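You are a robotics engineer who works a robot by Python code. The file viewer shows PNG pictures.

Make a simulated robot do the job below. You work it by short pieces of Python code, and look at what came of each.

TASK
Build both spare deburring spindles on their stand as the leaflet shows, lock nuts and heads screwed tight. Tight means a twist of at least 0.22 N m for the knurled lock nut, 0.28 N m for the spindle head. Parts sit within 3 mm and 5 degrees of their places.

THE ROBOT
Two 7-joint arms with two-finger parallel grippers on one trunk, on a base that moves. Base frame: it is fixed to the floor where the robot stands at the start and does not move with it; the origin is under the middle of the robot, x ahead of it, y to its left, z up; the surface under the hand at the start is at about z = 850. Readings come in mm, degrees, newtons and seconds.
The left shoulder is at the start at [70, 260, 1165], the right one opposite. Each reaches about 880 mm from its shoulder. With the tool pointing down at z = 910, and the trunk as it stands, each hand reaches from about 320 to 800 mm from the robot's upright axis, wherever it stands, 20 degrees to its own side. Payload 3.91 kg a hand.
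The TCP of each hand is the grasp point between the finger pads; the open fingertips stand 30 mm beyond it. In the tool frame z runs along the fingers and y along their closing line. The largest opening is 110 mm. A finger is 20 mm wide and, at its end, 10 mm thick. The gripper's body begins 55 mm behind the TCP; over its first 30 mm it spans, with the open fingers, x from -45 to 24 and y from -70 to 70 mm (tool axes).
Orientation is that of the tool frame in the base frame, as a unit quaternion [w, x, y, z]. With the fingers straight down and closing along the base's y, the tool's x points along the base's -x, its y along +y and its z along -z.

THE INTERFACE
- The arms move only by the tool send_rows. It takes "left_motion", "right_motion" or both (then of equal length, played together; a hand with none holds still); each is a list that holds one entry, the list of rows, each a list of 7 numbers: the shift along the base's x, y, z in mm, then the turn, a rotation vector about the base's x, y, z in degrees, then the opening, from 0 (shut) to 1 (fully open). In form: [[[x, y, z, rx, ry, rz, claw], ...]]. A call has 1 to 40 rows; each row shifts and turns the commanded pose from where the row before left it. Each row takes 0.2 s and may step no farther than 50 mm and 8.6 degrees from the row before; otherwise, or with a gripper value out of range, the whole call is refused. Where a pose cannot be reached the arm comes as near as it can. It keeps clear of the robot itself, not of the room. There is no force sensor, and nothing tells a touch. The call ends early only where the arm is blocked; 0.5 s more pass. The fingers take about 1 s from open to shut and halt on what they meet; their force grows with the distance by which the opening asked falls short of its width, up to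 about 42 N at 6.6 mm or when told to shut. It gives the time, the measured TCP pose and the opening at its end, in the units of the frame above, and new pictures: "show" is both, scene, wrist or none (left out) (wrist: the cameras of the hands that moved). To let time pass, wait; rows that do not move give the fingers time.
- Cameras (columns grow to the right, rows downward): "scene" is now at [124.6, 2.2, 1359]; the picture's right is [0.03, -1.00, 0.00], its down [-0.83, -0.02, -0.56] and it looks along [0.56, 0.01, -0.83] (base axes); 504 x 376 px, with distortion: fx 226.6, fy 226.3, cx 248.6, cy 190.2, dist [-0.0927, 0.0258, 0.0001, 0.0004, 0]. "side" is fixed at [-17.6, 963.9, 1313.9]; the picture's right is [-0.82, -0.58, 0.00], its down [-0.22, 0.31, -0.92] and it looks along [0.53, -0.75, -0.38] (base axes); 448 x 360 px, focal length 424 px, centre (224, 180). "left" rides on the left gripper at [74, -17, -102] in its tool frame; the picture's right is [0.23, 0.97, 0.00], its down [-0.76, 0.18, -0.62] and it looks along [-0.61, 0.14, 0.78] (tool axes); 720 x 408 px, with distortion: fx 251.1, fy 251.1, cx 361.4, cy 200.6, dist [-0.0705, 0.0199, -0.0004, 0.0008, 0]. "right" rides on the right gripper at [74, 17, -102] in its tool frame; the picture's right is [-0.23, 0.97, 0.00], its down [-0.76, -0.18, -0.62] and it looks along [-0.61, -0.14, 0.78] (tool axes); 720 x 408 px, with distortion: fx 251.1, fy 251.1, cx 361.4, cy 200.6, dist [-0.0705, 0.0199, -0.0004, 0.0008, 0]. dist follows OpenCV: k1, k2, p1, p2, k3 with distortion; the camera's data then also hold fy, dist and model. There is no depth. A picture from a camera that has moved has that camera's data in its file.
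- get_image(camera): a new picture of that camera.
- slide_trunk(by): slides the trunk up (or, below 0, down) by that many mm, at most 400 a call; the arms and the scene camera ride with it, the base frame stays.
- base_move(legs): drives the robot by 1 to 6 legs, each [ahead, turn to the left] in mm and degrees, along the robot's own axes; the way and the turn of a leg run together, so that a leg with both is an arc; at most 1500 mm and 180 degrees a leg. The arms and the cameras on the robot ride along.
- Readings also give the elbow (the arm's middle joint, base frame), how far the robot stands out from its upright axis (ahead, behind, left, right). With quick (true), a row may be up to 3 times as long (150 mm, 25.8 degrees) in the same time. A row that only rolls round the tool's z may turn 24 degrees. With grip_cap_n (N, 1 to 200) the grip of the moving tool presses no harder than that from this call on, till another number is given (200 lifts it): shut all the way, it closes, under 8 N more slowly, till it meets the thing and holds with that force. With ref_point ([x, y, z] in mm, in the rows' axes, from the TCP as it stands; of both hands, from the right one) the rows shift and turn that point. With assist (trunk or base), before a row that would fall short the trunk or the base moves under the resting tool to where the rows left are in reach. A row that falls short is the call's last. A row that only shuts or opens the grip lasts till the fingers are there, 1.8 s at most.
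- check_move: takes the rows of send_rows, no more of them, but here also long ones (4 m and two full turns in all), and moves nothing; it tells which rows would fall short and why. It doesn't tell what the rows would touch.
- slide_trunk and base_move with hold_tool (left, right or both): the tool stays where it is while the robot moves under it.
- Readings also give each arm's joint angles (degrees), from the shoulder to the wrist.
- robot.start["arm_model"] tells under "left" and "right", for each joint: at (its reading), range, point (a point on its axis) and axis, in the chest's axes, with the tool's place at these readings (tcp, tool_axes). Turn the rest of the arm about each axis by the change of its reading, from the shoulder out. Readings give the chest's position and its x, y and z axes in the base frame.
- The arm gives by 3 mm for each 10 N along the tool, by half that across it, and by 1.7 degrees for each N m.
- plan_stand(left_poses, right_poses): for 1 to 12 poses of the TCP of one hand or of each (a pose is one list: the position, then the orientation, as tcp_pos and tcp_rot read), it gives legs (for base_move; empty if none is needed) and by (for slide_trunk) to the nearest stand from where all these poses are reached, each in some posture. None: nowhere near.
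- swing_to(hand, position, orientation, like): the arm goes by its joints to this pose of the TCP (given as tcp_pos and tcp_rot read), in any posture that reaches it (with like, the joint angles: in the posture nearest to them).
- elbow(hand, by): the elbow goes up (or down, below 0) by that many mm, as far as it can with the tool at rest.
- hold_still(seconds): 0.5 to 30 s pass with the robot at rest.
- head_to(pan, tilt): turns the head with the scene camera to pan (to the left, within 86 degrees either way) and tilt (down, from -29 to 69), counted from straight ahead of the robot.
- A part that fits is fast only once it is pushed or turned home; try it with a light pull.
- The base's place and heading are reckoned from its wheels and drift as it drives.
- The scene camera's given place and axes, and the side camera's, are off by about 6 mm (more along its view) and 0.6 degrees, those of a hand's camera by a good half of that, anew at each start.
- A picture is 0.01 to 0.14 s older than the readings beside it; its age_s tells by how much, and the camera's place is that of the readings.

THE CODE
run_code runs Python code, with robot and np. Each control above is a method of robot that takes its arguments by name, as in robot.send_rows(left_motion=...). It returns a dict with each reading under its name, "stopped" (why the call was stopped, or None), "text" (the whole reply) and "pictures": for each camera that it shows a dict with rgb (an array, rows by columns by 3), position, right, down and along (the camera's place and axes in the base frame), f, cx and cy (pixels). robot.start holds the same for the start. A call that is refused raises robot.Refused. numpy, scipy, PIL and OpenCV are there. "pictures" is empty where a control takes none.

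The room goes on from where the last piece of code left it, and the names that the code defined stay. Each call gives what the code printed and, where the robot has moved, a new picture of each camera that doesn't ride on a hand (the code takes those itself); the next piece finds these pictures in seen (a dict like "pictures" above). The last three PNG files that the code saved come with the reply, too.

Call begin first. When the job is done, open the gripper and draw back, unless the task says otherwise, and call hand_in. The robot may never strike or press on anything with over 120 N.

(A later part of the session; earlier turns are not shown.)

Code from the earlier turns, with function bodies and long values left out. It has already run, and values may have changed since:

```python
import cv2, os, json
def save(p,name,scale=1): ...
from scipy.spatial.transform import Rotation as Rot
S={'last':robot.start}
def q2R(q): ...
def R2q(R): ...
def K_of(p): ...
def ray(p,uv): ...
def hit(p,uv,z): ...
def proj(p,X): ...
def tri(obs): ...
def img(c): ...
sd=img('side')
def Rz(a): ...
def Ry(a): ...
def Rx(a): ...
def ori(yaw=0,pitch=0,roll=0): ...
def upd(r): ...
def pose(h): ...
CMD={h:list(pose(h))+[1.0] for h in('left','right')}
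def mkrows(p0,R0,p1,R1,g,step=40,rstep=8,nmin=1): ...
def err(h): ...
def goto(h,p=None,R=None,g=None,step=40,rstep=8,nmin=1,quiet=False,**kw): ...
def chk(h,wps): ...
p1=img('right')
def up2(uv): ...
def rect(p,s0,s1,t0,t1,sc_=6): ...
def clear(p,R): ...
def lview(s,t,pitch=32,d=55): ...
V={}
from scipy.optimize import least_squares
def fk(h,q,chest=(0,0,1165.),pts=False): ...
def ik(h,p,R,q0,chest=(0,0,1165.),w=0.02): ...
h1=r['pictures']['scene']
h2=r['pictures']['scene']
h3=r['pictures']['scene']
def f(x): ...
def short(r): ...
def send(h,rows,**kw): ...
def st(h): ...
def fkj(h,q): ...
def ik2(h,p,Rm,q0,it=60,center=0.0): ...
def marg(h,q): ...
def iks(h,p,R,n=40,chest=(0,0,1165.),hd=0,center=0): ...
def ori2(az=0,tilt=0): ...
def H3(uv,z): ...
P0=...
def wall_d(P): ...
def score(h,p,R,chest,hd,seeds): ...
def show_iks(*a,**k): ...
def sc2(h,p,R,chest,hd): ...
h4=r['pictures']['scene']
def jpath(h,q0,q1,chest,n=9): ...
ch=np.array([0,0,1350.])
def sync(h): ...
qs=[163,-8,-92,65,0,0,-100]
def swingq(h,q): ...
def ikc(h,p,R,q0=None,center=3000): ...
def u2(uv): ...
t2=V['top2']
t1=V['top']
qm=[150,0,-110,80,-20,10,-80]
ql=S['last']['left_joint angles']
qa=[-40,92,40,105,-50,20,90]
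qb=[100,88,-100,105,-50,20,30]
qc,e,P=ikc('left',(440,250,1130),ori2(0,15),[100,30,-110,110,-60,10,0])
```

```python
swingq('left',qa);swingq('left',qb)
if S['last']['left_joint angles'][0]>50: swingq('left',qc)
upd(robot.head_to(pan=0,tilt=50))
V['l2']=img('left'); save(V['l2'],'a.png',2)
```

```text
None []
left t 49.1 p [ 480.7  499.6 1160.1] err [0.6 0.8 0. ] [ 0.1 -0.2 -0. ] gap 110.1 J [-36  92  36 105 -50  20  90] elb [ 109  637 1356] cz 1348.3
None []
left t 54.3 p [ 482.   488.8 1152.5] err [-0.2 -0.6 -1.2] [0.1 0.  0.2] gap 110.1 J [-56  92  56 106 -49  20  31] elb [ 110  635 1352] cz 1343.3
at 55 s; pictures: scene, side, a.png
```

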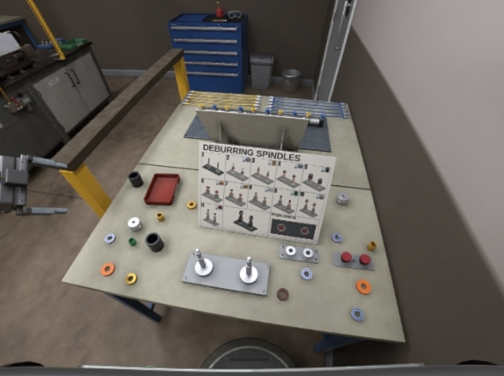

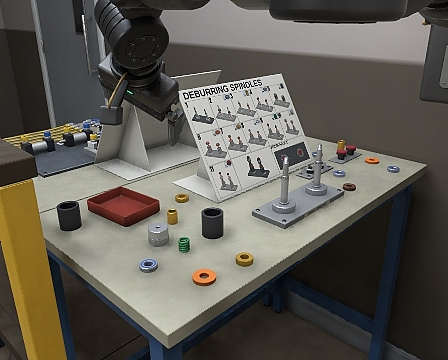

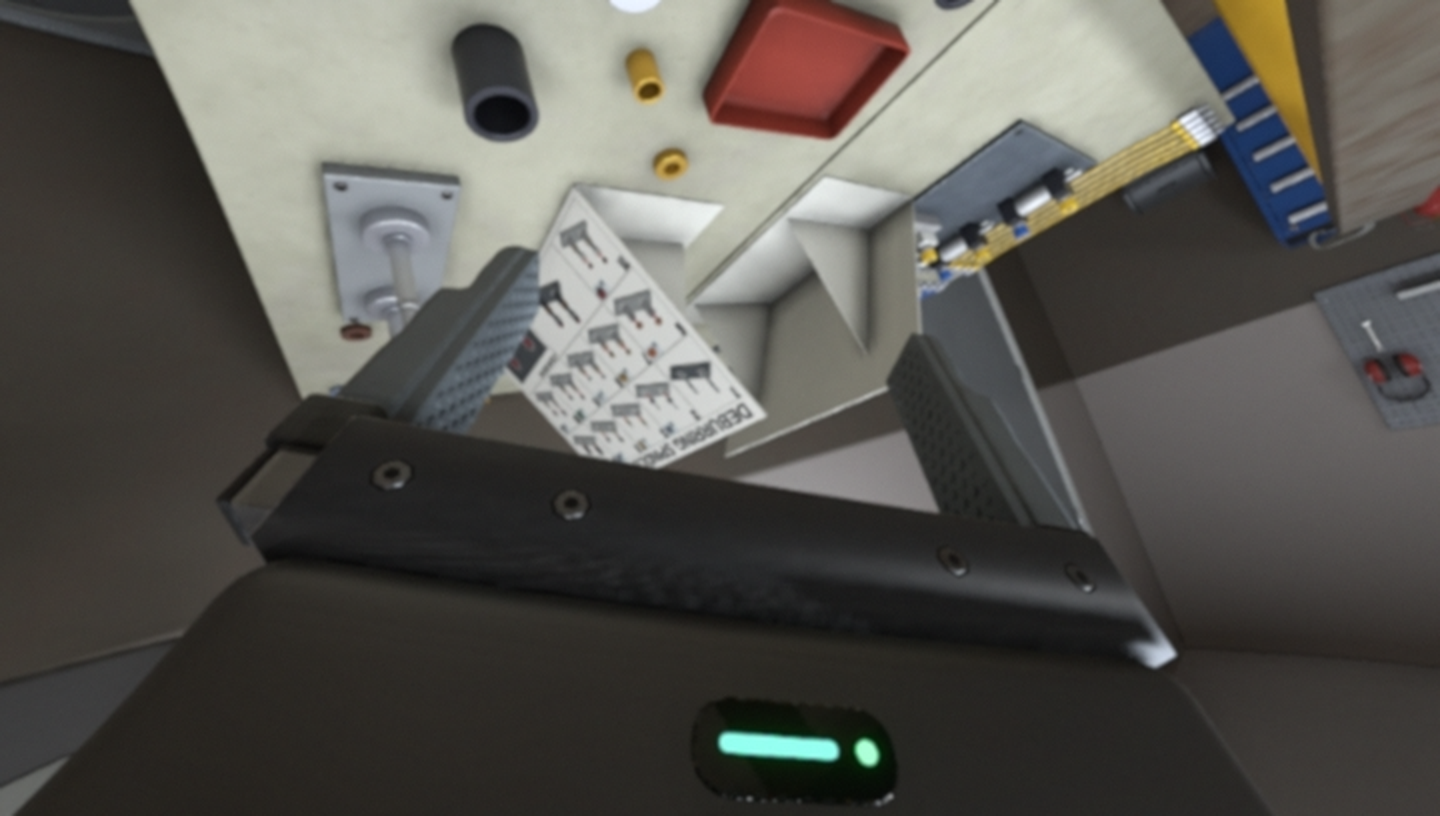

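```python
qb=[105,62,-105,110,-50,20,20]
jpath('left',S['last']['left_joint angles'],qb,ch,7)
swingq('left',qb)
```

```text
0.0 tcp [ 482.  489. 1160.] elb [ 112.  637. 1358.] wr [ 391.  583. 1298.] wall 1052 965 z [ 0.5 -0.5 -0.7]
0.17 tcp [ 467.  494. 1145.] elb [  91.  639. 1333.] wr [ 372.  593. 1276.] wall 1050 967 z [ 0.5 -0.5 -0.7]
0.33 tcp [ 470.  462. 1125.] elb [  99.  635. 1298.] wr [ 378.  575. 1247.] wall 1048 936 z [ 0.5 -0.6 -0.6]
0.5 tcp [ 486.  401. 1117.] elb [ 136.  626. 1273.] wr [ 407.  532. 1230.] wall 1045 879 z [ 0.4 -0.7 -0.6]
0.67 tcp [ 503.  336. 1125.] elb [ 191.  612. 1278.] wr [ 444.  477. 1238.] wall 1040 817 z [ 0.3 -0.7 -0.6]
0.83 tcp [ 513.  292. 1144.] elb [ 243.  596. 1320.] wr [ 473.  427. 1271.] wall 1033 775 z [ 0.2 -0.7 -0.7]
1.0 tcp [ 520.  292. 1170.] elb [ 269.  580. 1395.] wr [ 486.  403. 1320.] wall 1021 776 z [ 0.2 -0.6 -0.8]
None []
left t 61.3 p [ 520.1  292.2 1164.2] err [-0.1  0.6  1.2] [-0.   0.1  0. ] gap 110.1 J [ 101   62 -100  110  -52   19   19] elb [ 269  579 1380] cz 1345.5
at 61 s; pictures: scene, side
```

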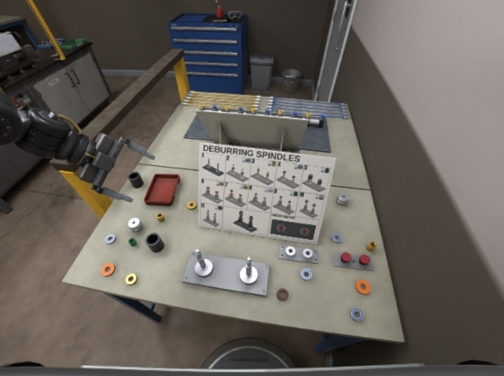

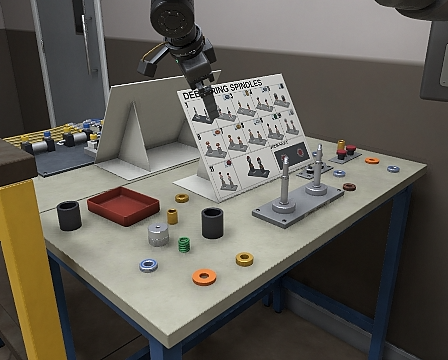

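```python
def shot(h='left'):
    r=upd(robot.get_image(camera=h));p=r['pictures'][h]
    p['tp'],p['tR']=pose(h);p['gap']=r[h+'_finger_gap'];p['J']=r[h+'_joint angles'];p['base']=r['robot x, y, heading']
    return p
goto('left',(400,100,1070),ori2(-60,0))
try:
    c0=shot()
except Exception as ex:
    print('no readings',ex); print(robot.get_image(camera='left').keys())
```

```text
left t 64.9 p [ 400.6  100.8 1071. ] err [0.6 0.8 1. ] [-0.1 -0.2 -0. ] gap 110.1 J [ 105   12 -112  124  -67    2  -41] elb [ 437  317 1429] cz 1343.4
no readings 'left_tcp_pos'
dict_keys(['stopped', 'text', 'taken', 'pictures'])
at 65 s; pictures: scene, side
```

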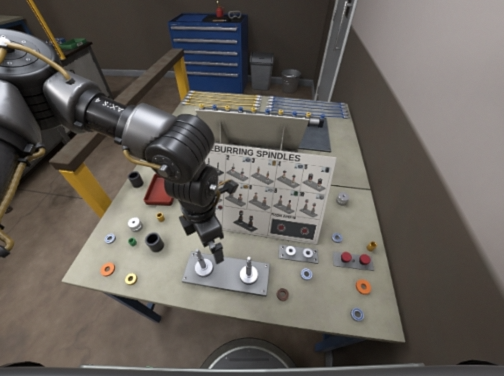

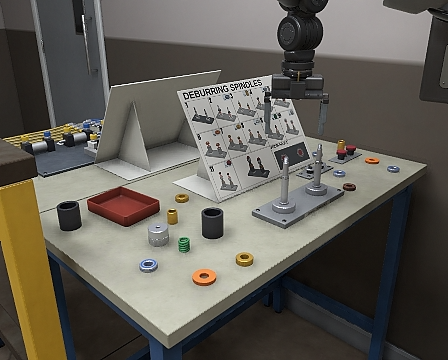

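```python
def upd(r):
    if 'left_tcp_pos' in r: S['last']=r
    return r
def shot(h='left',hold=True):
    if hold: upd(robot.hold_still(seconds=0.5))
    r=S['last'];p=robot.get_image(camera=h)['pictures'][h]
    p['tp'],p['tR']=pose(h);p['gap']=r[h+'_finger_gap'];p['J']=r[h+'_joint angles'];p['base']=r['robot x, y, heading']
    return p
def camrel(p):
    Rc=Rot.from_matrix(np.array([p['right'],p['down'],p['along']]).T)
    return p['tR'].inv().apply(p['position']-p['tp']),(p['tR'].inv()*Rc)
for i in range(5):
    c0=shot();a,b=camrel(c0);print(c0['tp'],S['last']['left_tcp_rot'],c0['position'],np.round(c0['along'],4).tolist(),np.round(a,2).tolist(),np.round(b.as_rotvec(degrees=True),2).tolist(),c0['J'],S['last']['chest position'])
save(c0,'a.png',2)
```

```text
[ 401.3   98.5 1070.5] [0.0, 0.866, -0.5, 0.002] [ 452.5   43.9 1173.2] [-0.4237, 0.4526, -0.7846] [73.24, -17.25, -102.41] [-32.53, -25.74, 73.81] [104.6, 12.5, -111.4, 124.3, -67.0, 1.7, -40.5] [0.1, -0.8, 1343.1]
[ 401.3   98.6 1070.4] [0.0, 0.866, -0.5, 0.002] [ 452.5   44.1 1173.1] [-0.424, 0.4525, -0.7846] [73.15, -17.3, -102.41] [-32.55, -25.73, 73.79] [104.6, 12.5, -111.4, 124.3, -67.0, 1.7, -40.5] [0.1, -0.7, 1343.1]
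[ 401.4   98.8 1070.4] [0.0, 0.866, -0.5, 0.002] [ 452.6   44.3 1173.1] [-0.424, 0.4523, -0.7847] [73.15, -17.3, -102.41] [-32.54, -25.72, 73.8] [104.6, 12.5, -111.4, 124.3, -67.0, 1.7, -40.5] [0.2, -0.5, 1343.1]
[ 401.4   98.9 1070.4] [0.0, 0.866, -0.5, 0.002] [ 452.6   44.4 1173.1] [-0.4239, 0.4523, -0.7847] [73.15, -17.3, -102.41] [-32.54, -25.72, 73.81] [104.6, 12.5, -111.4, 124.3, -67.0, 1.7, -40.5] [0.2, -0.4, 1343.1]
[ 401.4   98.9 1070.4] [0.0, 0.866, -0.5, 0.002] [ 452.6   44.3 1173.1] [-0.4239, 0.4523, -0.7847] [73.24, -17.25, -102.41] [-32.54, -25.72, 73.81] [104.6, 12.5, -111.4, 124.3, -67.0, 1.7, -40.5] [0.2, -0.4, 1343.1]
at 67 s; pictures: scene, side, a.png
```

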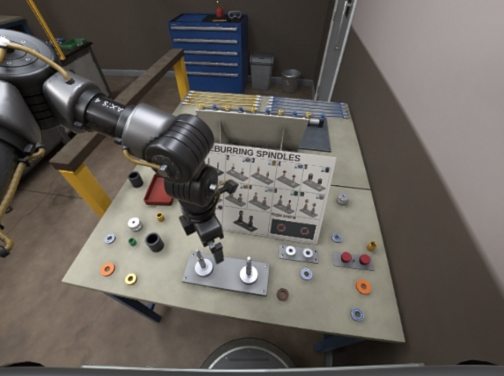

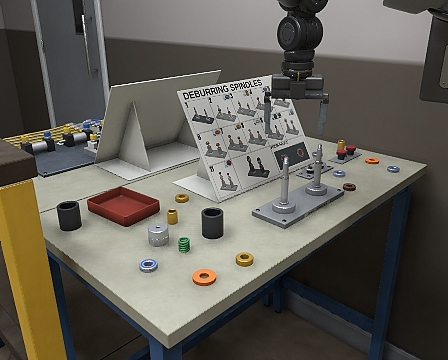

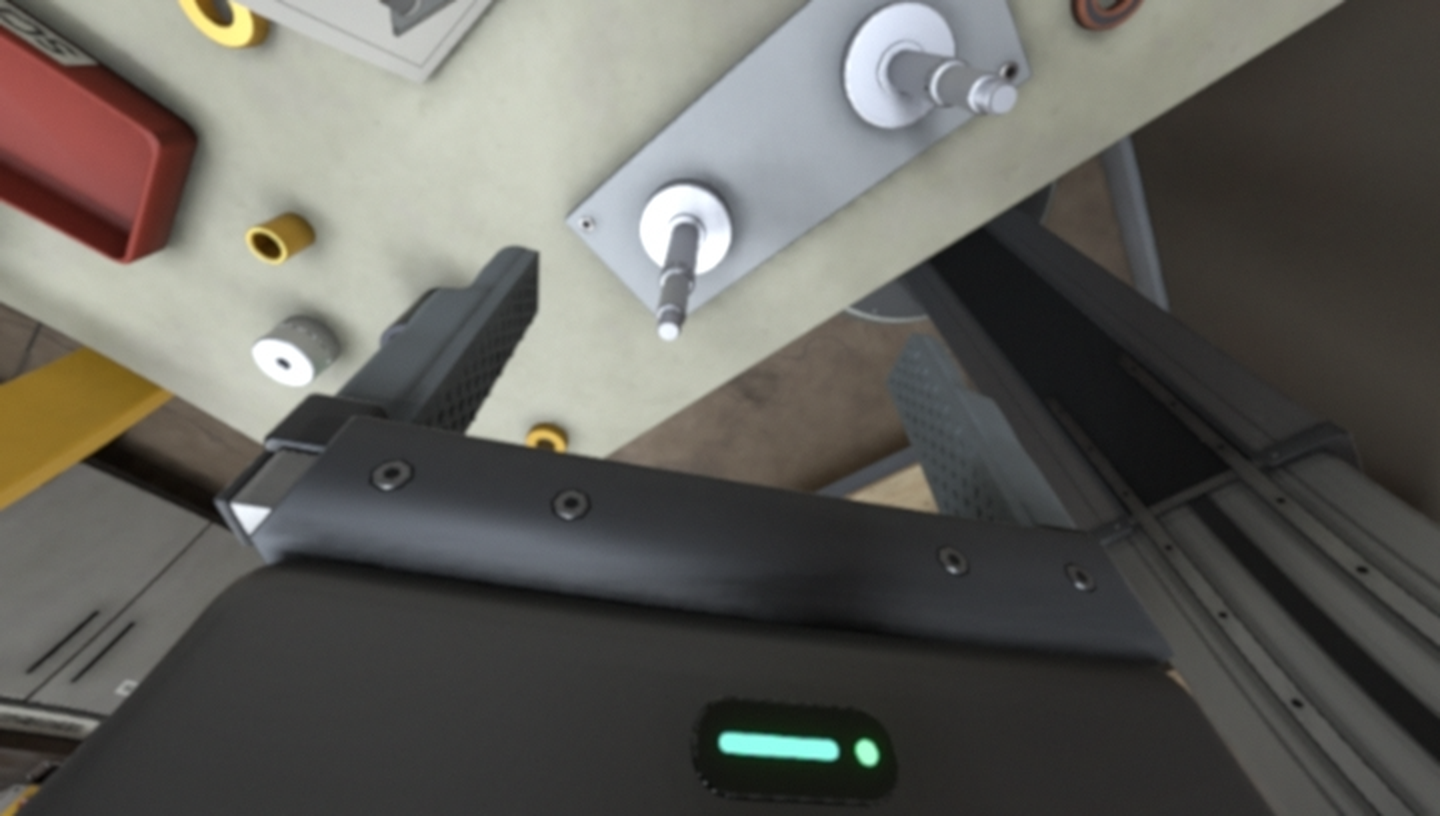

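```python
def plan_ok(h,wps,verbose=False):
    q=np.array(S['last'][h+'_joint angles']);p0,R0,_=CMD[h];mm=99
    for p,R in wps:
        n=max(1,int(np.linalg.norm(np.array(p)-p0)/60),int((R*R0.inv()).magnitude()*57.3/20))
        rv=(R*R0.inv()).as_rotvec()
        for i in range(1,n+1):
            pp=p0+(np.array(p)-p0)*i/n;RR=Rot.from_rotvec(rv*i/n)*R0
            q,e,P=ikc(h,pp,RR,q);m=marg(h,q) if e<1 else -e;mm=min(mm,m)
        if verbose: print(np.round(p),round(m),np.round(q).astype(int))
        p0=np.array(p,float);R0=R
    return mm
views=[((400,70,1060),-60,20),((430,70,1060),0,15),((420,30,1060),30,10),((390,30,1060),70,0),((400,110,1060),20,0),((390,70,1100),-30,5),((370,90,1060),-90,15),((380,130,1060),-120,0),((410,70,1060),-170,0),((410,100,1060),-140,0),((385,10,1060),-90,25),((400,20,1060),-40,25),((410,140,1060),-70,25)]
print(plan_ok('left',[(p,ori2(a,t)) for p,a,t in views],True))
print(chk('left',[(p,ori2(a,t)) for p,a,t in views[:9]]))
```

```text
[ 400   70 1060] 12 [ 101   18 -113  132  -55  -20  -42]
[ 430   70 1060] 20 [ 109    2 -120  124  -62  -13   28]
[ 420   30 1060] 17 [ 110   -6 -119  115  -62    0   57]
[ 390   30 1060] 23 [ 107    0 -116  118  -60    4   95]
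[ 400  110 1060] 19 [ 108   12 -119  125  -60    1   39]
[ 390   70 1100] 16 [ 114    7 -116  128  -58    1   -2]
[ 370   90 1060] 11 [ 101   21 -113  133  -55   -9  -73]
[ 380  130 1060] 13 [ 108   14 -120  131  -60   -2  -99]
[ 410   70 1060] 22 [ 108    6 -119  119  -58    4 -150]
[ 410  100 1060] 22 [ 108   11 -119  122  -60    2 -123]
[ 385   10 1060] 19 [  95   17 -107  125  -51  -11  -77]
[ 400   20 1060] 13 [ 104    3 -116  131  -58  -30   -8]
[ 410  140 1060] 10 [  95   39 -108  134  -53  -16  -72]
9.360693628930534
every row is in reach
at 67 s; pictures: scene, side
```

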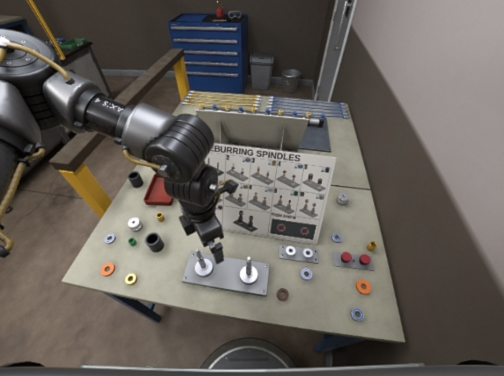

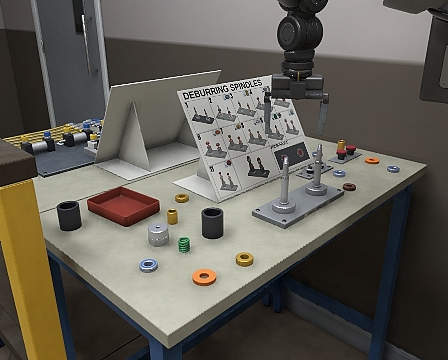

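```python
CAL=[c0]
for p,a,t in views:
    goto('left',p,ori2(a,t)); upd(robot.hold_still(seconds=0.7)); CAL.append(shot())
    a_,b_=camrel(CAL[-1]);print('    ',np.round(a_,2).tolist(),np.round(b_.as_rotvec(degrees=True),2).tolist(),np.round(err('left')[0],1))
def mosaic(ims,cols):
    h,w=ims[0].shape[:2];rows=(len(ims)+cols-1)//cols
    M=np.zeros((rows*h,cols*w,3),np.uint8)
    for i,m in enumerate(ims): M[i//cols*h:(i//cols+1)*h,i%cols*w:(i%cols+1)*w]=m
    return M
save(mosaic([c['rgb'][:270] for c in CAL[1:7]],2),'a.png');save(mosaic([c['rgb'][:270] for c in CAL[7:]],2),'b.png')
```

```text
left t 68.5 p [ 401.9   70.6 1060.2] err [1.9 0.6 0.2] [ 0.1 -0.  -0. ] gap 110.1 J [  98   19 -110  131  -59  -21  -43] elb [ 434  356 1390] cz 1350.5
     [74.92, -17.97, -102.57] [-32.5, -25.87, 73.63] [-0.9 -0.  -0.7]
left t 71.7 p [ 430.7   69.3 1059.3] err [ 0.7 -0.7 -0.7] [ 0.1 -0.3  0.4] gap 110.1 J [ 104    4 -115  123  -70  -14   27] elb [ 438  258 1425] cz 1347.3
     [74.88, -17.7, -101.84] [-32.51, -25.92, 73.74] [ 0.6 -0.3 -0.8]
left t 74.1 p [ 421.7   28.8 1058.6] err [ 1.7 -1.2 -1.4] [0.2 0.3 0.2] gap 110.1 J [ 104   -4 -114  113  -70   -2   55] elb [ 439  205 1433] cz 1349.1
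     [75.62, -17.65, -102.9] [-32.6, -25.65, 73.72] [ 1.6 -0.9 -1.2]
left t 76.9 p [ 391.1   29.6 1059.4] err [ 1.1 -0.4 -0.6] [ 0. -0.  0.] gap 110.1 J [ 101    2 -109  117  -69    2   94] elb [ 444  240 1410] cz 1348.7
     [74.4, -17.24, -102.7] [-32.47, -25.69, 73.7] [ 1.2 -0.6 -0.6]
left t 80.0 p [ 401.8  109.  1060.5] err [ 1.8 -1.   0.5] [-0.1 -0.  -0.1] gap 110.1 J [ 104   13 -114  124  -65   -1   38] elb [ 437  320 1424] cz 1348.9
     [72.69, -19.08, -100.66] [-32.5, -25.69, 73.79] [ 1.7 -1.1  0.5]
left t 83.1 p [ 391.5   69.7 1099.2] err [ 1.5 -0.3 -0.8] [ 0.1 -0.2  0.2] gap 110.1 J [ 109    8 -110  128  -65   -1   -3] elb [ 431  285 1462] cz 1348.9
     [74.63, -17.15, -100.93] [-32.57, -25.85, 73.73] [ 1.6 -0.2 -0.9]
left t 86.3 p [ 372.1   90.  1060. ] err [ 2.1  0.  -0. ] [-0.4 -0.1  0.2] gap 110.1 J [ 100   21 -112  132  -56  -10  -74] elb [ 430  370 1398] cz 1347.7
     [73.82, -16.49, -101.07] [-32.57, -25.71, 73.7] [ 2.3 -0.2 -0.3]
left t 88.9 p [ 382.4  129.7 1060.5] err [ 2.4 -0.3  0.5] [0.1 0.1 0. ] gap 110.1 J [ 105   15 -116  130  -64   -3  -99] elb [ 433  331 1430] cz 1350.5
     [73.29, -17.83, -100.3] [-32.51, -25.85, 73.77] [ 0.4 -0.9  1.5]
left t 92.1 p [ 411.9   69.6 1060.1] err [ 1.9 -0.4  0.1] [ 0.  -0.2  0.1] gap 110.1 J [ 105    6 -116  118  -62    2 -151] elb [ 438  276 1435] cz 1349.2
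     [73.65, -17.22, -102.09] [-32.47, -25.75, 73.88] [ 2.  -0.3  0.1]
left t 94.5 p [ 410.4  100.4 1059.7] err [ 0.4  0.4 -0.3] [-0.1 -0.1  0.3] gap 110.1 J [ 104   11 -116  121  -64    1 -123] elb [ 436  307 1427] cz 1349.4
     [73.32, -18.05, -100.95] [-32.54, -25.62, 73.78] [ 0.6  0.1 -0.4]
left t 97.5 p [ 387.2    9.5 1060. ] err [ 2.2 -0.5  0. ] [-0.2  0.1  0.3] gap 110.1 J [  93   17 -106  124  -51  -12  -77] elb [ 440  342 1364] cz 1349.4
     [72.76, -16.34, -101.89] [-32.47, -25.91, 73.81] [ 2.3 -0.5  0. ]
left t 100.4 p [ 400.4   17.5 1059.5] err [ 0.4 -2.5 -0.5] [-0.1 -0.   0.2] gap 110.1 J [  99    5 -111  130  -65  -31   -9] elb [ 447  268 1397] cz 1347.8
     [73.74, -18.94, -101.92] [-32.58, -25.77, 73.71] [ 0.4 -2.1 -0.6]
left t 103.1 p [ 410.4  139.  1060.7] err [ 0.4 -1.   0.7] [-0.  -0.1 -0. ] gap 110.1 J [  94   38 -109  133  -52  -18  -72] elb [ 385  470 1364] cz 1352.1
     [73.89, -18.87, -102.37] [-32.49, -25.83, 73.76] [ 0.3 -1.6 -0.3]
at 104 s; pictures: scene, side, a.png, b.png
```

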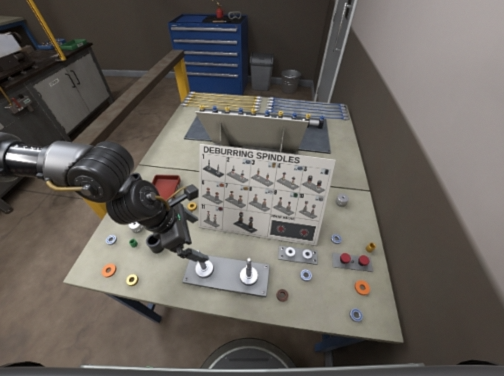

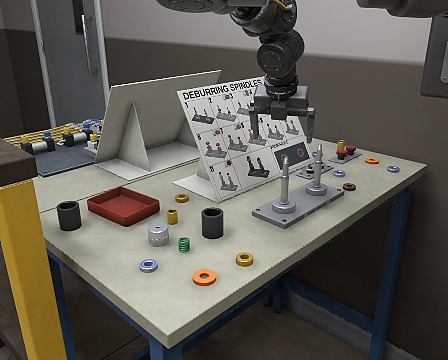

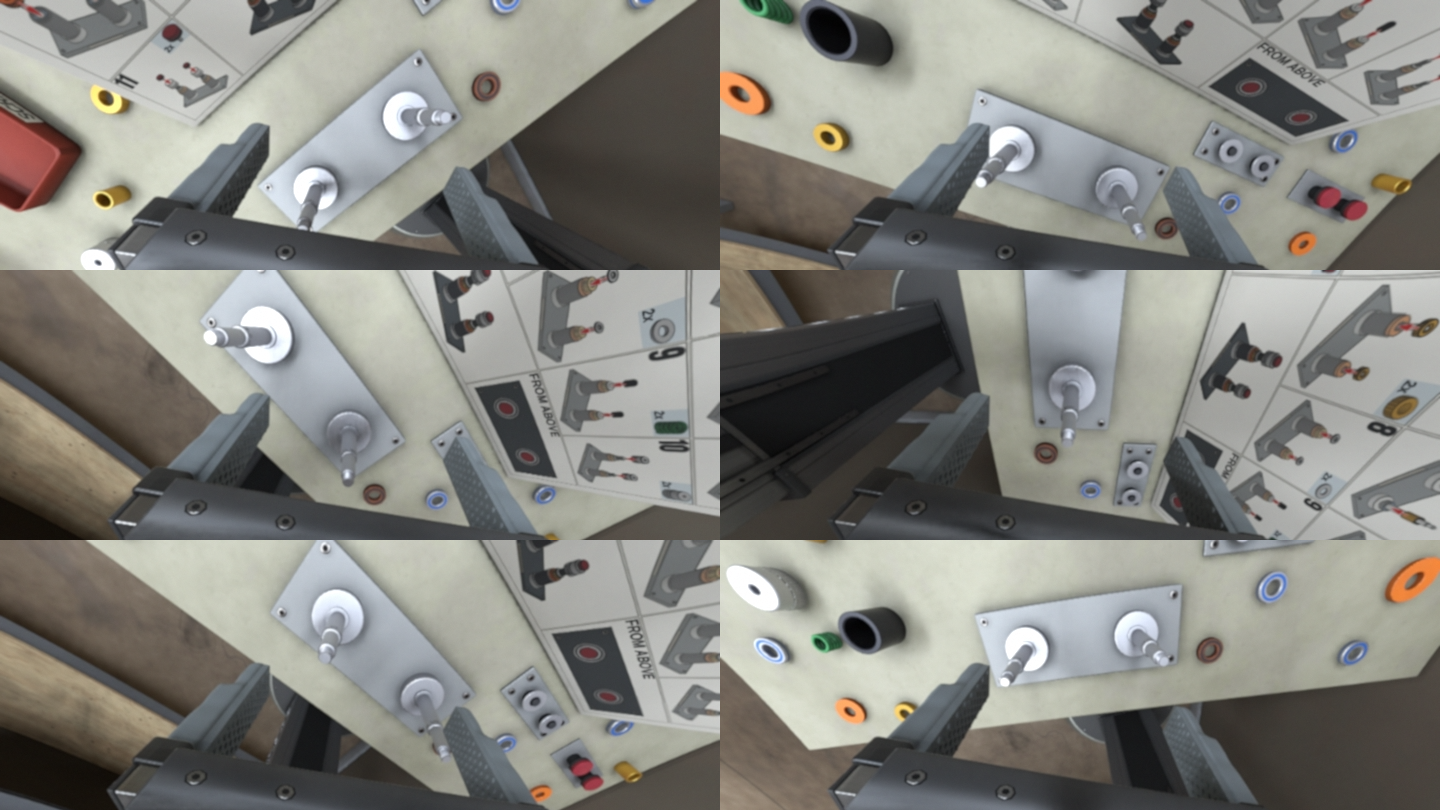

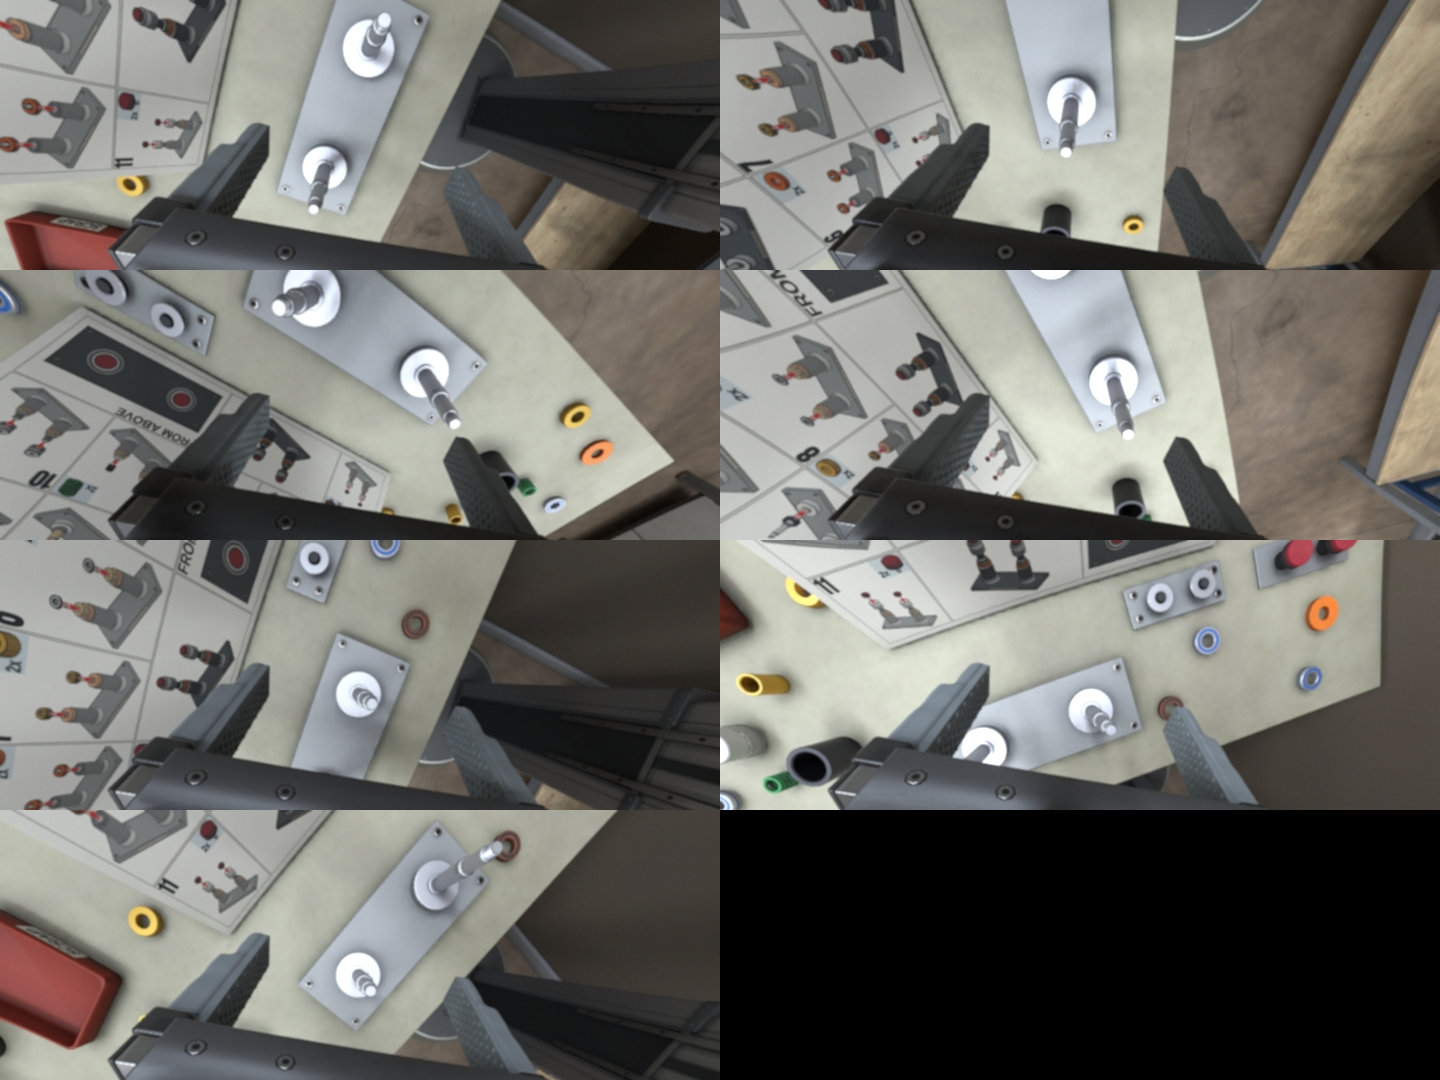

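```python
F={'sFL':{1:(269,186),2:(263,102),5:(324,8),6:(264,83),7:(286,189),8:(327,143),9:(431,146),10:(379,154),13:(309,173)},
   'sNL':{3:(211,52),5:(281,72),7:(343,207),8:(388,134),9:(476,95),10:(437,130),13:(355,211)},
   'sFR':{1:(418,62),2:(438,172),3:(395,170),4:(381,153),5:(466,155),6:(454,54),11:(343,103),12:(398,127),13:(437,22)},
   'sNR':{4:(322,151),7:(419,20),9:(254,33),11:(401,128),12:(413,185),13:(481,71)},
   'tL':{0:(334,165),2:(262,184),3:(210,67),5:(325,119),6:(285,142),7:(313,209),8:(346,153),9:(455,154),10:(408,165),13:(371,181)},
   'tR':{0:(502,49),1:(445,118),2:(422,236),3:(348,212),4:(347,168),7:(384,19),9:(279,36),11:(372,163),12:(390,191),13:(496,39)}}
X={}
for k,o in F.items():
    X[k],e=tri([(CAL[i],uv) for i,uv in o.items()]);print(k,X[k],np.round(e,1))
def vrect(p,c,w=30,z0=845,z1=1000,s=6):
    # view on the upright plane through c that faces the camera
    d=np.array(c[:2])-p['position'][:2];d/=np.linalg.norm(d);t=np.array([d[1],-d[0],0])
    aa,zz=np.meshgrid(np.arange(-w,w,1/s),np.arange(z1,z0,-1/s))
    Xs=np.array([c[0],c[1],0])+aa[...,None]*t+zz[...,None]*[0,0,1]
    uv=proj(p,Xs.reshape(-1,3)).reshape(*aa.shape,2).astype(np.float32)
    im=cv2.remap(p['rgb'],uv[...,0],uv[...,1],cv2.INTER_CUBIC)
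    for z in range(int(np.ceil(z0/10))*10,z1,10):
        y=int((z1-z)*s);cv2.line(im,(0,y),(10,y),(255,0,0),1);cv2.putText(im,str(z),(12,y+4),0,0.4,(255,0,0),1)
    return im
save(mosaic([vrect(CAL[i],X[k]) for i,k in[(9,'tL'),(3,'tL'),(10,'tL'),(13,'tR')]],4),'a.png')
```

```text
sFL [443.8 181.2 858.6] [1.4 0.8 0.9 1.  1.4 1.2 1.7 1.  1.7]
sNL [365.4 195.  857.2] [3.  0.8 3.1 0.7 1.8 2.5 1.9]
sFR [405.8 -57.5 857.4] [1.4 2.2 1.4 1.6 0.1 1.9 2.  1.2 2.1]
sNR [357.3 -16.3 955.4] [20.6 16.6 44.7 21.9  9.6 23.4]
tL [397.3 138.4 991.3] [1.6 0.8 5.  0.6 2.7 1.7 1.9 3.3 2.8 2.3]
tR [374.2  -1.4 989.2] [4.5 2.4 1.2 2.6 5.6 3.5 2.9 1.8 1.4 3.1]
at 104 s; pictures: a.png
```

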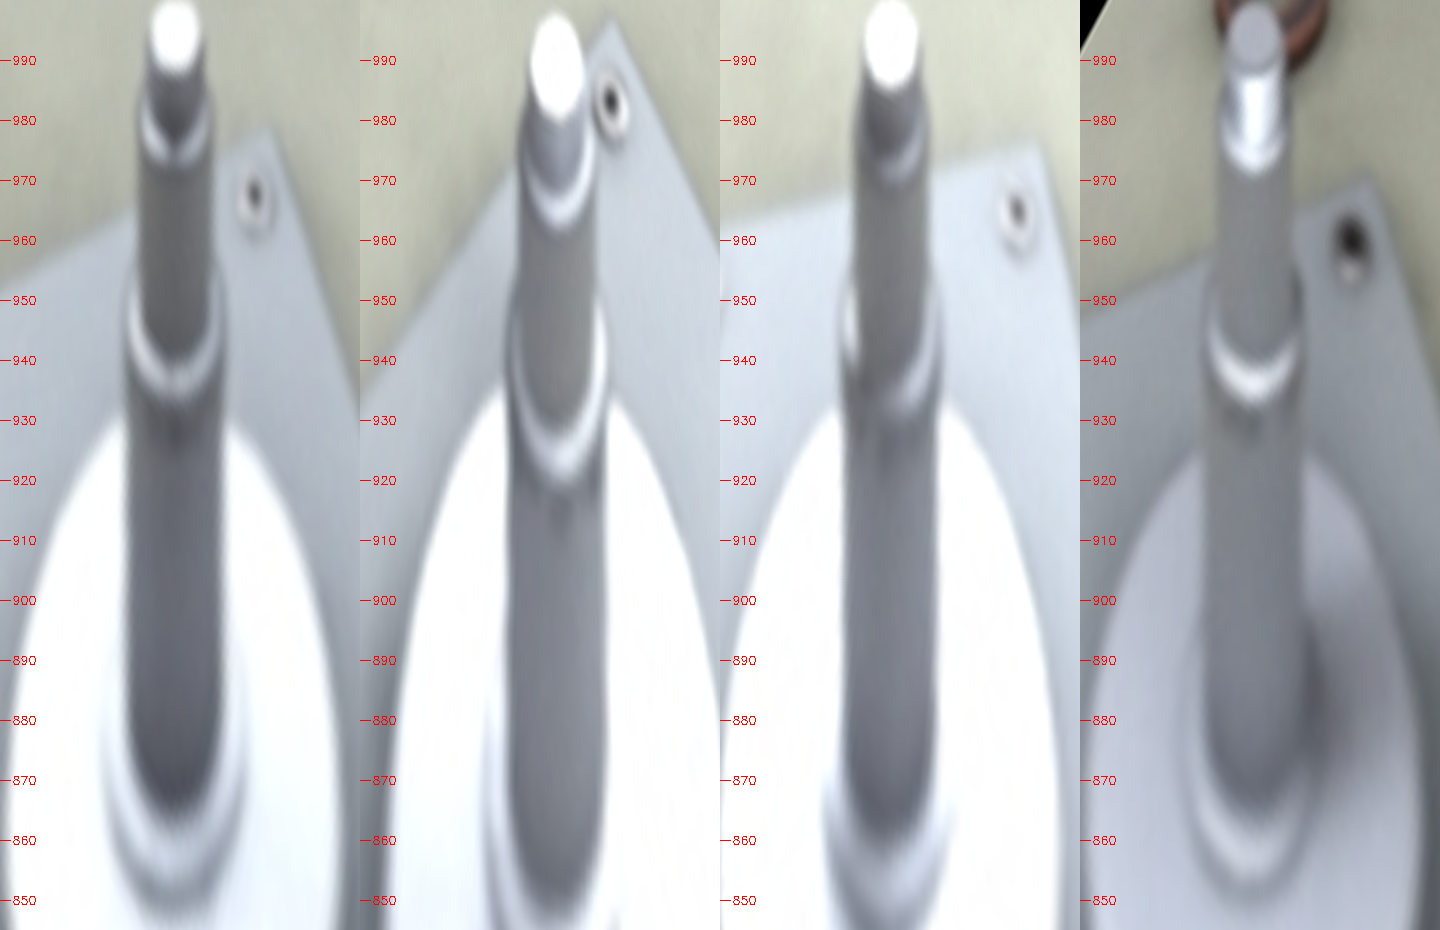

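```python
F['sFR'][9]=F['sNR'].pop(9)
F['rust']={1:(486,87),2:(446,228),3:(374,224),4:(326,183),6:(490,109),11:(415,84)}
F['nutA']={2:(110,137),8:(413,225),9:(575,146)}
F['nutB']={1:(109,97),7:(131,184),13:(145,110)}
F['brg1']={3:(436,229),4:(370,220),6:(553,47),12:(487,100)}
def darkc(p,uv,r=2.6):
    g=cv2.cvtColor(p['rgb'],cv2.COLOR_RGB2GRAY).astype(np.float32)
    c=np.array(uv,float)
    for it in range(4):
        yy,xx=np.mgrid[-5:6,-5:6];x0,y0=int(round(c[0])),int(round(c[1]))
        if y0<5: return c
        P=g[y0-5:y0+6,x0-5:x0+6];m=np.hypot(xx+x0-c[0],yy+y0-c[1])<r+0.6
        th=(P[m].min()+np.percentile(P,60))/2;w=np.clip(th-P,0,None)*m
        c=np.array([x0+(w*xx).sum()/w.sum(),y0+(w*yy).sum()/w.sum()])
    return c
for k in['sFL','sNL','sFR','sNR']:
    for i in F[k]: F[k][i]=darkc(CAL[i],F[k][i])
rel=[camrel(c) for c in CAL];C0=np.mean([r[0] for r in rel],0);RC0=Rot.concatenate([r[1] for r in rel]).mean();print(np.round(C0,2).tolist(),np.std([r[0] for r in rel],0))
def toolpose(p,w=0.5):
    Rc=Rot.from_matrix(np.array([p['right'],p['down'],p['along']]).T);R1=Rc*RC0.inv()
    R=Rot.from_rotvec((p['tR']*R1.inv()).as_rotvec()*w)*R1
    return (1-w)*(p['position']-R1.apply(C0))+w*p['tp'],R
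def camof(p,x,w=0.5,tool=None):
    T,R=toolpose(p,w) if tool is None else tool
    M=(R*RC0*Rot.from_rotvec(x[3:6],degrees=True)).as_matrix()
    q=dict(p);q.update(position=T+R.apply(C0+x[:3]),right=M[:,0],down=M[:,1],along=M[:,2],T=T,R=R);return q
keys=list(F)
X0=np.array([tri([(CAL[i],uv) for i,uv in F[k].items()])[0] for k in keys])
def resid(x,w):
    cams=[camof(c,x,w) for c in CAL];Xs=x[6:].reshape(-1,3);o=[]
    for k,Xk in zip(keys,Xs):
        for i,uv in F[k].items(): o.append(proj(cams[i],Xk)[0]-uv)
    return np.r_[np.ravel(o),x[:3]/4*0.6,x[3:6]/0.4*0.6]
for w in(0,0.5,1):
    s=least_squares(resid,np.r_[np.zeros(6),X0.ravel()],args=(w,),loss='soft_l1');print(w,np.round(s.x[:6],2).tolist(),round(np.sqrt(np.mean(s.fun**2)),3));
    if w==0.5: s5=s
print(dict(zip(keys,s5.x[6:].reshape(-1,3))))
```

```text
[73.92, -17.7, -101.76] [0.8 0.8 0.8]
0 [-0.85, -1.7, 0.56, -0.27, 0.14, -0.25] 0.741
0.5 [-1.29, -1.37, 0.69, -0.17, 0.11, -0.24] 0.662
1 [-1.53, -1.08, 0.8, -0.11, 0.07, -0.22] 0.759
{'sFL': array([443.6, 180.1, 866.1]), 'sNL': array([367.2, 191.5, 867.4]), 'sFR': array([406. , -53.8, 866.7]), 'sNR': array([329.3, -41.9, 866.6]), 'tL': array([397.8, 137.9, 994.5]), 'tR': array([375.3,   0.1, 992. ]), 'rust': array([322.4, -98.2, 856. ]), 'nutA': array([363.1, 363.6, 859.4]), 'nutB': array([643.4, 214.1, 863.5]), 'brg1': array([ 380.3, -181.3,  852.8])}
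at 104 s; pictures: none, as the robot has not moved
```

```python
XC=s5.x[:6].copy()
def cam(p): return camof(p,XC,0.5)
def look(wait=0.9):
    upd(robot.hold_still(seconds=wait)); return cam(shot(hold=False))
def hrect(p,c,z,half=30,s=8):
    # top view: picture up = base +x, picture right = base -y
    a=(np.arange(int(2*half*s))+0.5)/s-half
    yy,xx=np.meshgrid(c[1]-a,c[0]-a)
    uv=proj(p,np.stack([xx,yy,np.full_like(xx,z)],-1).reshape(-1,3)).reshape(*xx.shape,2).astype(np.float32)
    return cv2.remap(p['rgb'],uv[...,0],uv[...,1],cv2.INTER_CUBIC)
views=[((470,330,1030),-20,20),((400,390,990),-10,20),((480,440,990),0,25),((560,370,1000),0,25),((520,400,990),-90,5),((440,400,990),-140,0),((500,400,990),60,0)]
print(plan_ok('left',[(p,ori2(a,t)) for p,a,t in views],True))
```

```text
[ 470  330 1030] 20 [  91   59 -108  124  -60  -23  -50]
[400 390 990] 14 [  77   72 -102  130  -57  -32  -52]
[480 440 990] 29 [ 72  71 -94 115 -52 -29 -56]
[ 560  370 1000] 27 [ 80  55 -98 105 -57 -28 -47]
[520 400 990] 23 [  94   50 -118   92  -61    5 -138]
[440 400 990] -2 [ 110   47 -147  113  -47   -2 -172]
[500 400 990] -308 [  99   -8 -147  144  -84  -38 -172]
-308.2951471888513
at 104 s; pictures: none, as the robot has not moved
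```

```python
goto('left',(440,250,1080),ori2(-40,20))
LP=[]
for p,a,t in views[:5]+[((430,400,990),-110,0)]:
    goto('left',p,ori2(a,t)); LP.append(look())
save(mosaic([c['rgb'][:270] for c in LP],2),'a.png')
```

```text
left t 105.6 p [ 439.   248.6 1079.1] err [-1.  -1.4 -0.9] [ 0.  -0.1 -0.1] gap 110.1 J [ 102   50 -112  134  -60  -16  -50] elb [ 331  531 1392] cz 1348.0
left t 107.4 p [ 470.1  328.  1031.7] err [ 0.1 -2.   1.7] [-0.1  0.1  0.1] gap 110.1 J [  97   57 -116  124  -56  -21  -49] elb [ 298  565 1360] cz 1347.7
left t 109.3 p [400.1 389.1 991.3] err [ 0.1 -0.9  1.3] [-0.  -0.   0.1] gap 110.1 J [  90   70 -118  130  -52  -31  -50] elb [ 224  609 1332] cz 1347.7
left t 111.3 p [481.6 438.6 990.3] err [ 1.6 -1.4  0.3] [-0.  0.  0.] gap 110.1 J [  91   69 -118  115  -45  -27  -53] elb [ 228  606 1337] cz 1348.7
left t 113.7 p [ 562.   368.  1001.3] err [ 2.  -2.   1.3] [0.1 0.  0. ] gap 110.1 J [  91   52 -114  105  -50  -25  -43] elb [ 324  542 1342] cz 1348.7
left t 118.0 p [520.6 399.6 991.5] err [ 0.6 -0.4  1.5] [0.1 0.1 0.1] gap 110.1 J [  98   48 -125   93  -57    8 -136] elb [ 343  525 1371] cz 1348.3
left t 120.0 p [430.5 398.6 991.1] err [ 0.5 -1.4  1.1] [ 0.2 -0.1 -0.1] gap 110.1 J [ 100   56 -126  114  -62   -6 -145] elb [ 304  560 1368] cz 1346.7
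at 121 s; pictures: scene, side, a.png
```

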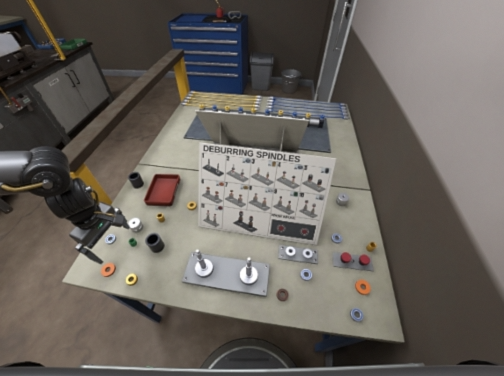

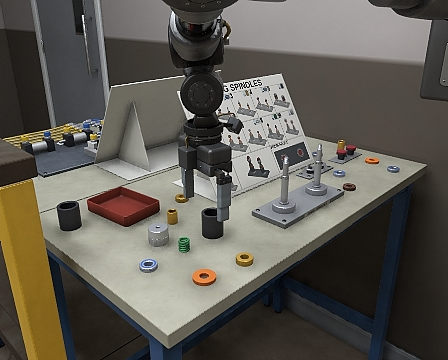

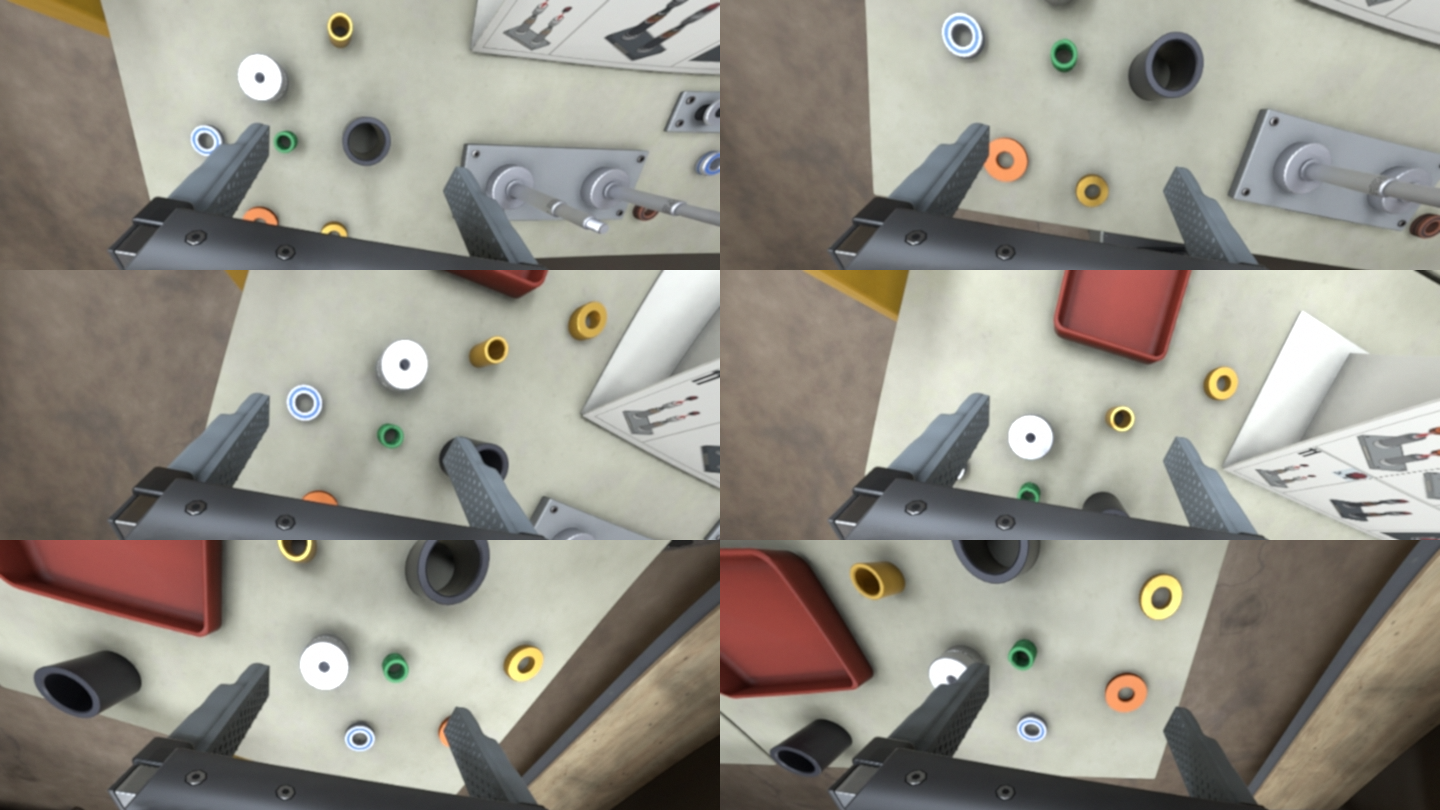

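```python
from scipy.ndimage import map_coordinates, gaussian_filter1d
def sample(p,Xs):
    uv=proj(p,Xs.reshape(-1,3));im=p['rgb'].astype(np.float32)
    v=np.stack([map_coordinates(im[...,k],[uv[:,1],uv[:,0]],order=3,mode='nearest') for k in range(3)],-1)
    ok=(uv[:,0]>1)&(uv[:,0]<im.shape[1]-2)&(uv[:,1]>1)&(uv[:,1]<im.shape[0]-2)
    return v.reshape(*Xs.shape[:-1],3),ok.reshape(Xs.shape[:-1])
def fitc(p,c,z,radii,search=(3,1.5,1.0),free=True,arcs=None,pol=None,B=None,ming=3):
    # circles in the plane through (c,z); B: optional rotation matrix of that plane
    c=np.array([c[0],c[1],z],float);radii=np.array(radii,float);B=np.eye(3) if B is None else B
    th=np.radians(np.arange(0,360,5));U=np.cos(th)[:,None]*B[:,0]+np.sin(th)[:,None]*B[:,1]
    for sr in search:
        d=np.arange(-sr-0.6,sr+0.61,0.1);A=[];b=[];W=[];pts=[]
        for j,r in enumerate(radii):
            v,ok=sample(p,c+U[:,None,:]*(r+d)[None,:,None])
            gv=gaussian_filter1d(v,2,axis=1,order=1)*10
            g=np.linalg.norm(gv,axis=-1)
            if pol is not None and pol[j] is not None:
                pv=np.array(pol[j],float)*np.ones(3);g=gv@pv/np.linalg.norm(pv)
            g=g[:,6:-6];k=g.argmax(1)
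            for i in range(len(th)):
                if not ok[i].all() or k[i] in(0,g.shape[1]-1) or g[i,k[i]]<ming: continue
                if arcs is not None and arcs[j] is not None and not arcs[j](U[i]): continue
                row=np.zeros(2+len(radii));row[:2]=np.cos(th[i]),np.sin(th[i]);row[2+j]=1
                A.append(row);b.append(d[6+k[i]]);W.append(np.sqrt(min(g[i,k[i]],60)/60));pts.append(c+U[i]*(r+d[6+k[i]]))
        A=np.array(A);b=np.array(b);W=np.array(W);w=W.copy()
        lam=np.diag([1e-3,1e-3]+[1e-2 if free else 1e3]*len(radii))
        for it in range(15):
            x=np.linalg.solve((A*w[:,None]).T@A+lam,(A*w[:,None]).T@b);e=b-A@x;w=W/(1+(e/max(0.2,sr*0.8**(it+3)))**2)**2
        c=c+x[0]*B[:,0]+x[1]*B[:,1];radii=radii+x[2:]
    return dict(c=c,r=radii,n=int((abs(e)<0.35).sum()),N=len(e),pts=np.array(pts))
def overlay(p,f,half=30,s=6,extra=()):
    c=f['c'];im=hrect(p,c,c[2],half,s).copy()
    def px(Xp): return (int(((c[1]-Xp[1])+half)*s*16-8),int(((c[0]-Xp[0])+half)*s*16-8))
    for r in f['r']:
        for a in range(0,360,20): cv2.ellipse(im,px(c),(int(r*s*16),)*2,0,a,a+7,(255,0,0),1,cv2.LINE_AA,4)
    for Xp,r in extra:
        for a in range(0,360,30): cv2.ellipse(im,px(Xp),(int(r*s*16),)*2,0,a,a+10,(0,255,0),1,cv2.LINE_AA,4)
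    return im
def fitmv(cams,X,radii,**k):
    X=np.array(X,float)
    for it in range(3):
        fs=[fitc(p,X,X[2],radii,**k) for p in cams]
        X,e=tri([(p,proj(p,f['c'])[0]) for p,f in zip(cams,fs)])
        radii=np.mean([f['r']*(p['position'][2]-X[2])/(p['position'][2]-f['c'][2]) for p,f in zip(cams,fs)],0)
    return X,radii,e,fs
G={'brgL':({1:(242,35),2:(304,132),4:(360,198),5:(312,189)},[9,17.5]),'orA':({1:(285,159),5:(406,153)},[9,22]),'nutA':({1:(372,191),4:(526,124),5:(442,56)},[8.5,18]),
'sprA':({0:(286,142),1:(344,53),2:(391,166),4:(396,129),5:(302,116)},[7.5,11]),'houA':({0:(366,141),1:(456,64),4:(449,27)},[18,24]),'headA':({0:(260,77),2:(404,94),3:(310,167),4:(324,127)},[4,21]),'spcA':({0:(340,25),2:(496,79),3:(402,148),5:(147,41)},[9,12]),'nutB':({2:(592,48),3:(504,112)},[8.5,18])}
ims=[];PP={}
for k,(o,rr) in G.items():
    X0_,e=tri([(LP[i],uv) for i,uv in o.items()])
    cams=[LP[i] for i in o]
    Xk,r,e,fs=fitmv(cams,X0_,rr,search=(1.6,1.0));PP[k]=Xk
    print(k,X0_,Xk,2*r,np.round(e,1),[f['n'] for f in fs]);ims+=[overlay(cams[0],fs[0]),overlay(cams[-1],fs[-1])]
save(mosaic(ims,4),'a.png')
```

```text
brgL [501.1 489.4 856.4] [501.3 489.3 858. ] [17.6 34.6] [0.9 0.6 0.2 0.3] [142, 144, 142, 111]
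orA [391.2 457.7 851.2] [391.4 457.4 854.2] [17.8 43.9] [0.6 0.6] [118, 131]
nutA [360.8 366.4 858.4] [361.6 366.9 860.2] [17.  33.6] [0.6 0.4 0.9] [108, 117, 144]
sprA [487.7 399.4 866.8] [487.6 399.9 866.7] [15.7 22.6] [1.  1.2 0.9 0.5 1.7] [108, 102, 107, 49, 63]
houA [480.4 313.9 900.7] [479.1 313.5 900.3] [38.  47.8] [0.9 0.5 0.9] [114, 111, 79]
headA [552.7 407.  883.1] [552.6 406.9 884. ] [ 9.2 41.3] [0.7 0.  0.3 0.6] [144, 143, 144, 142]
spcA [588.7 323.2 876. ] [587.9 323.5 877.1] [17.6 23.4] [0.6 0.5 0.3 1.2] [144, 124, 144, 107]
nutB [650.2 218.8 859.6] [648.3 220.  861.3] [16.8 32.8] [0.1 0. ] [105, 124]
at 121 s; pictures: a.png
```

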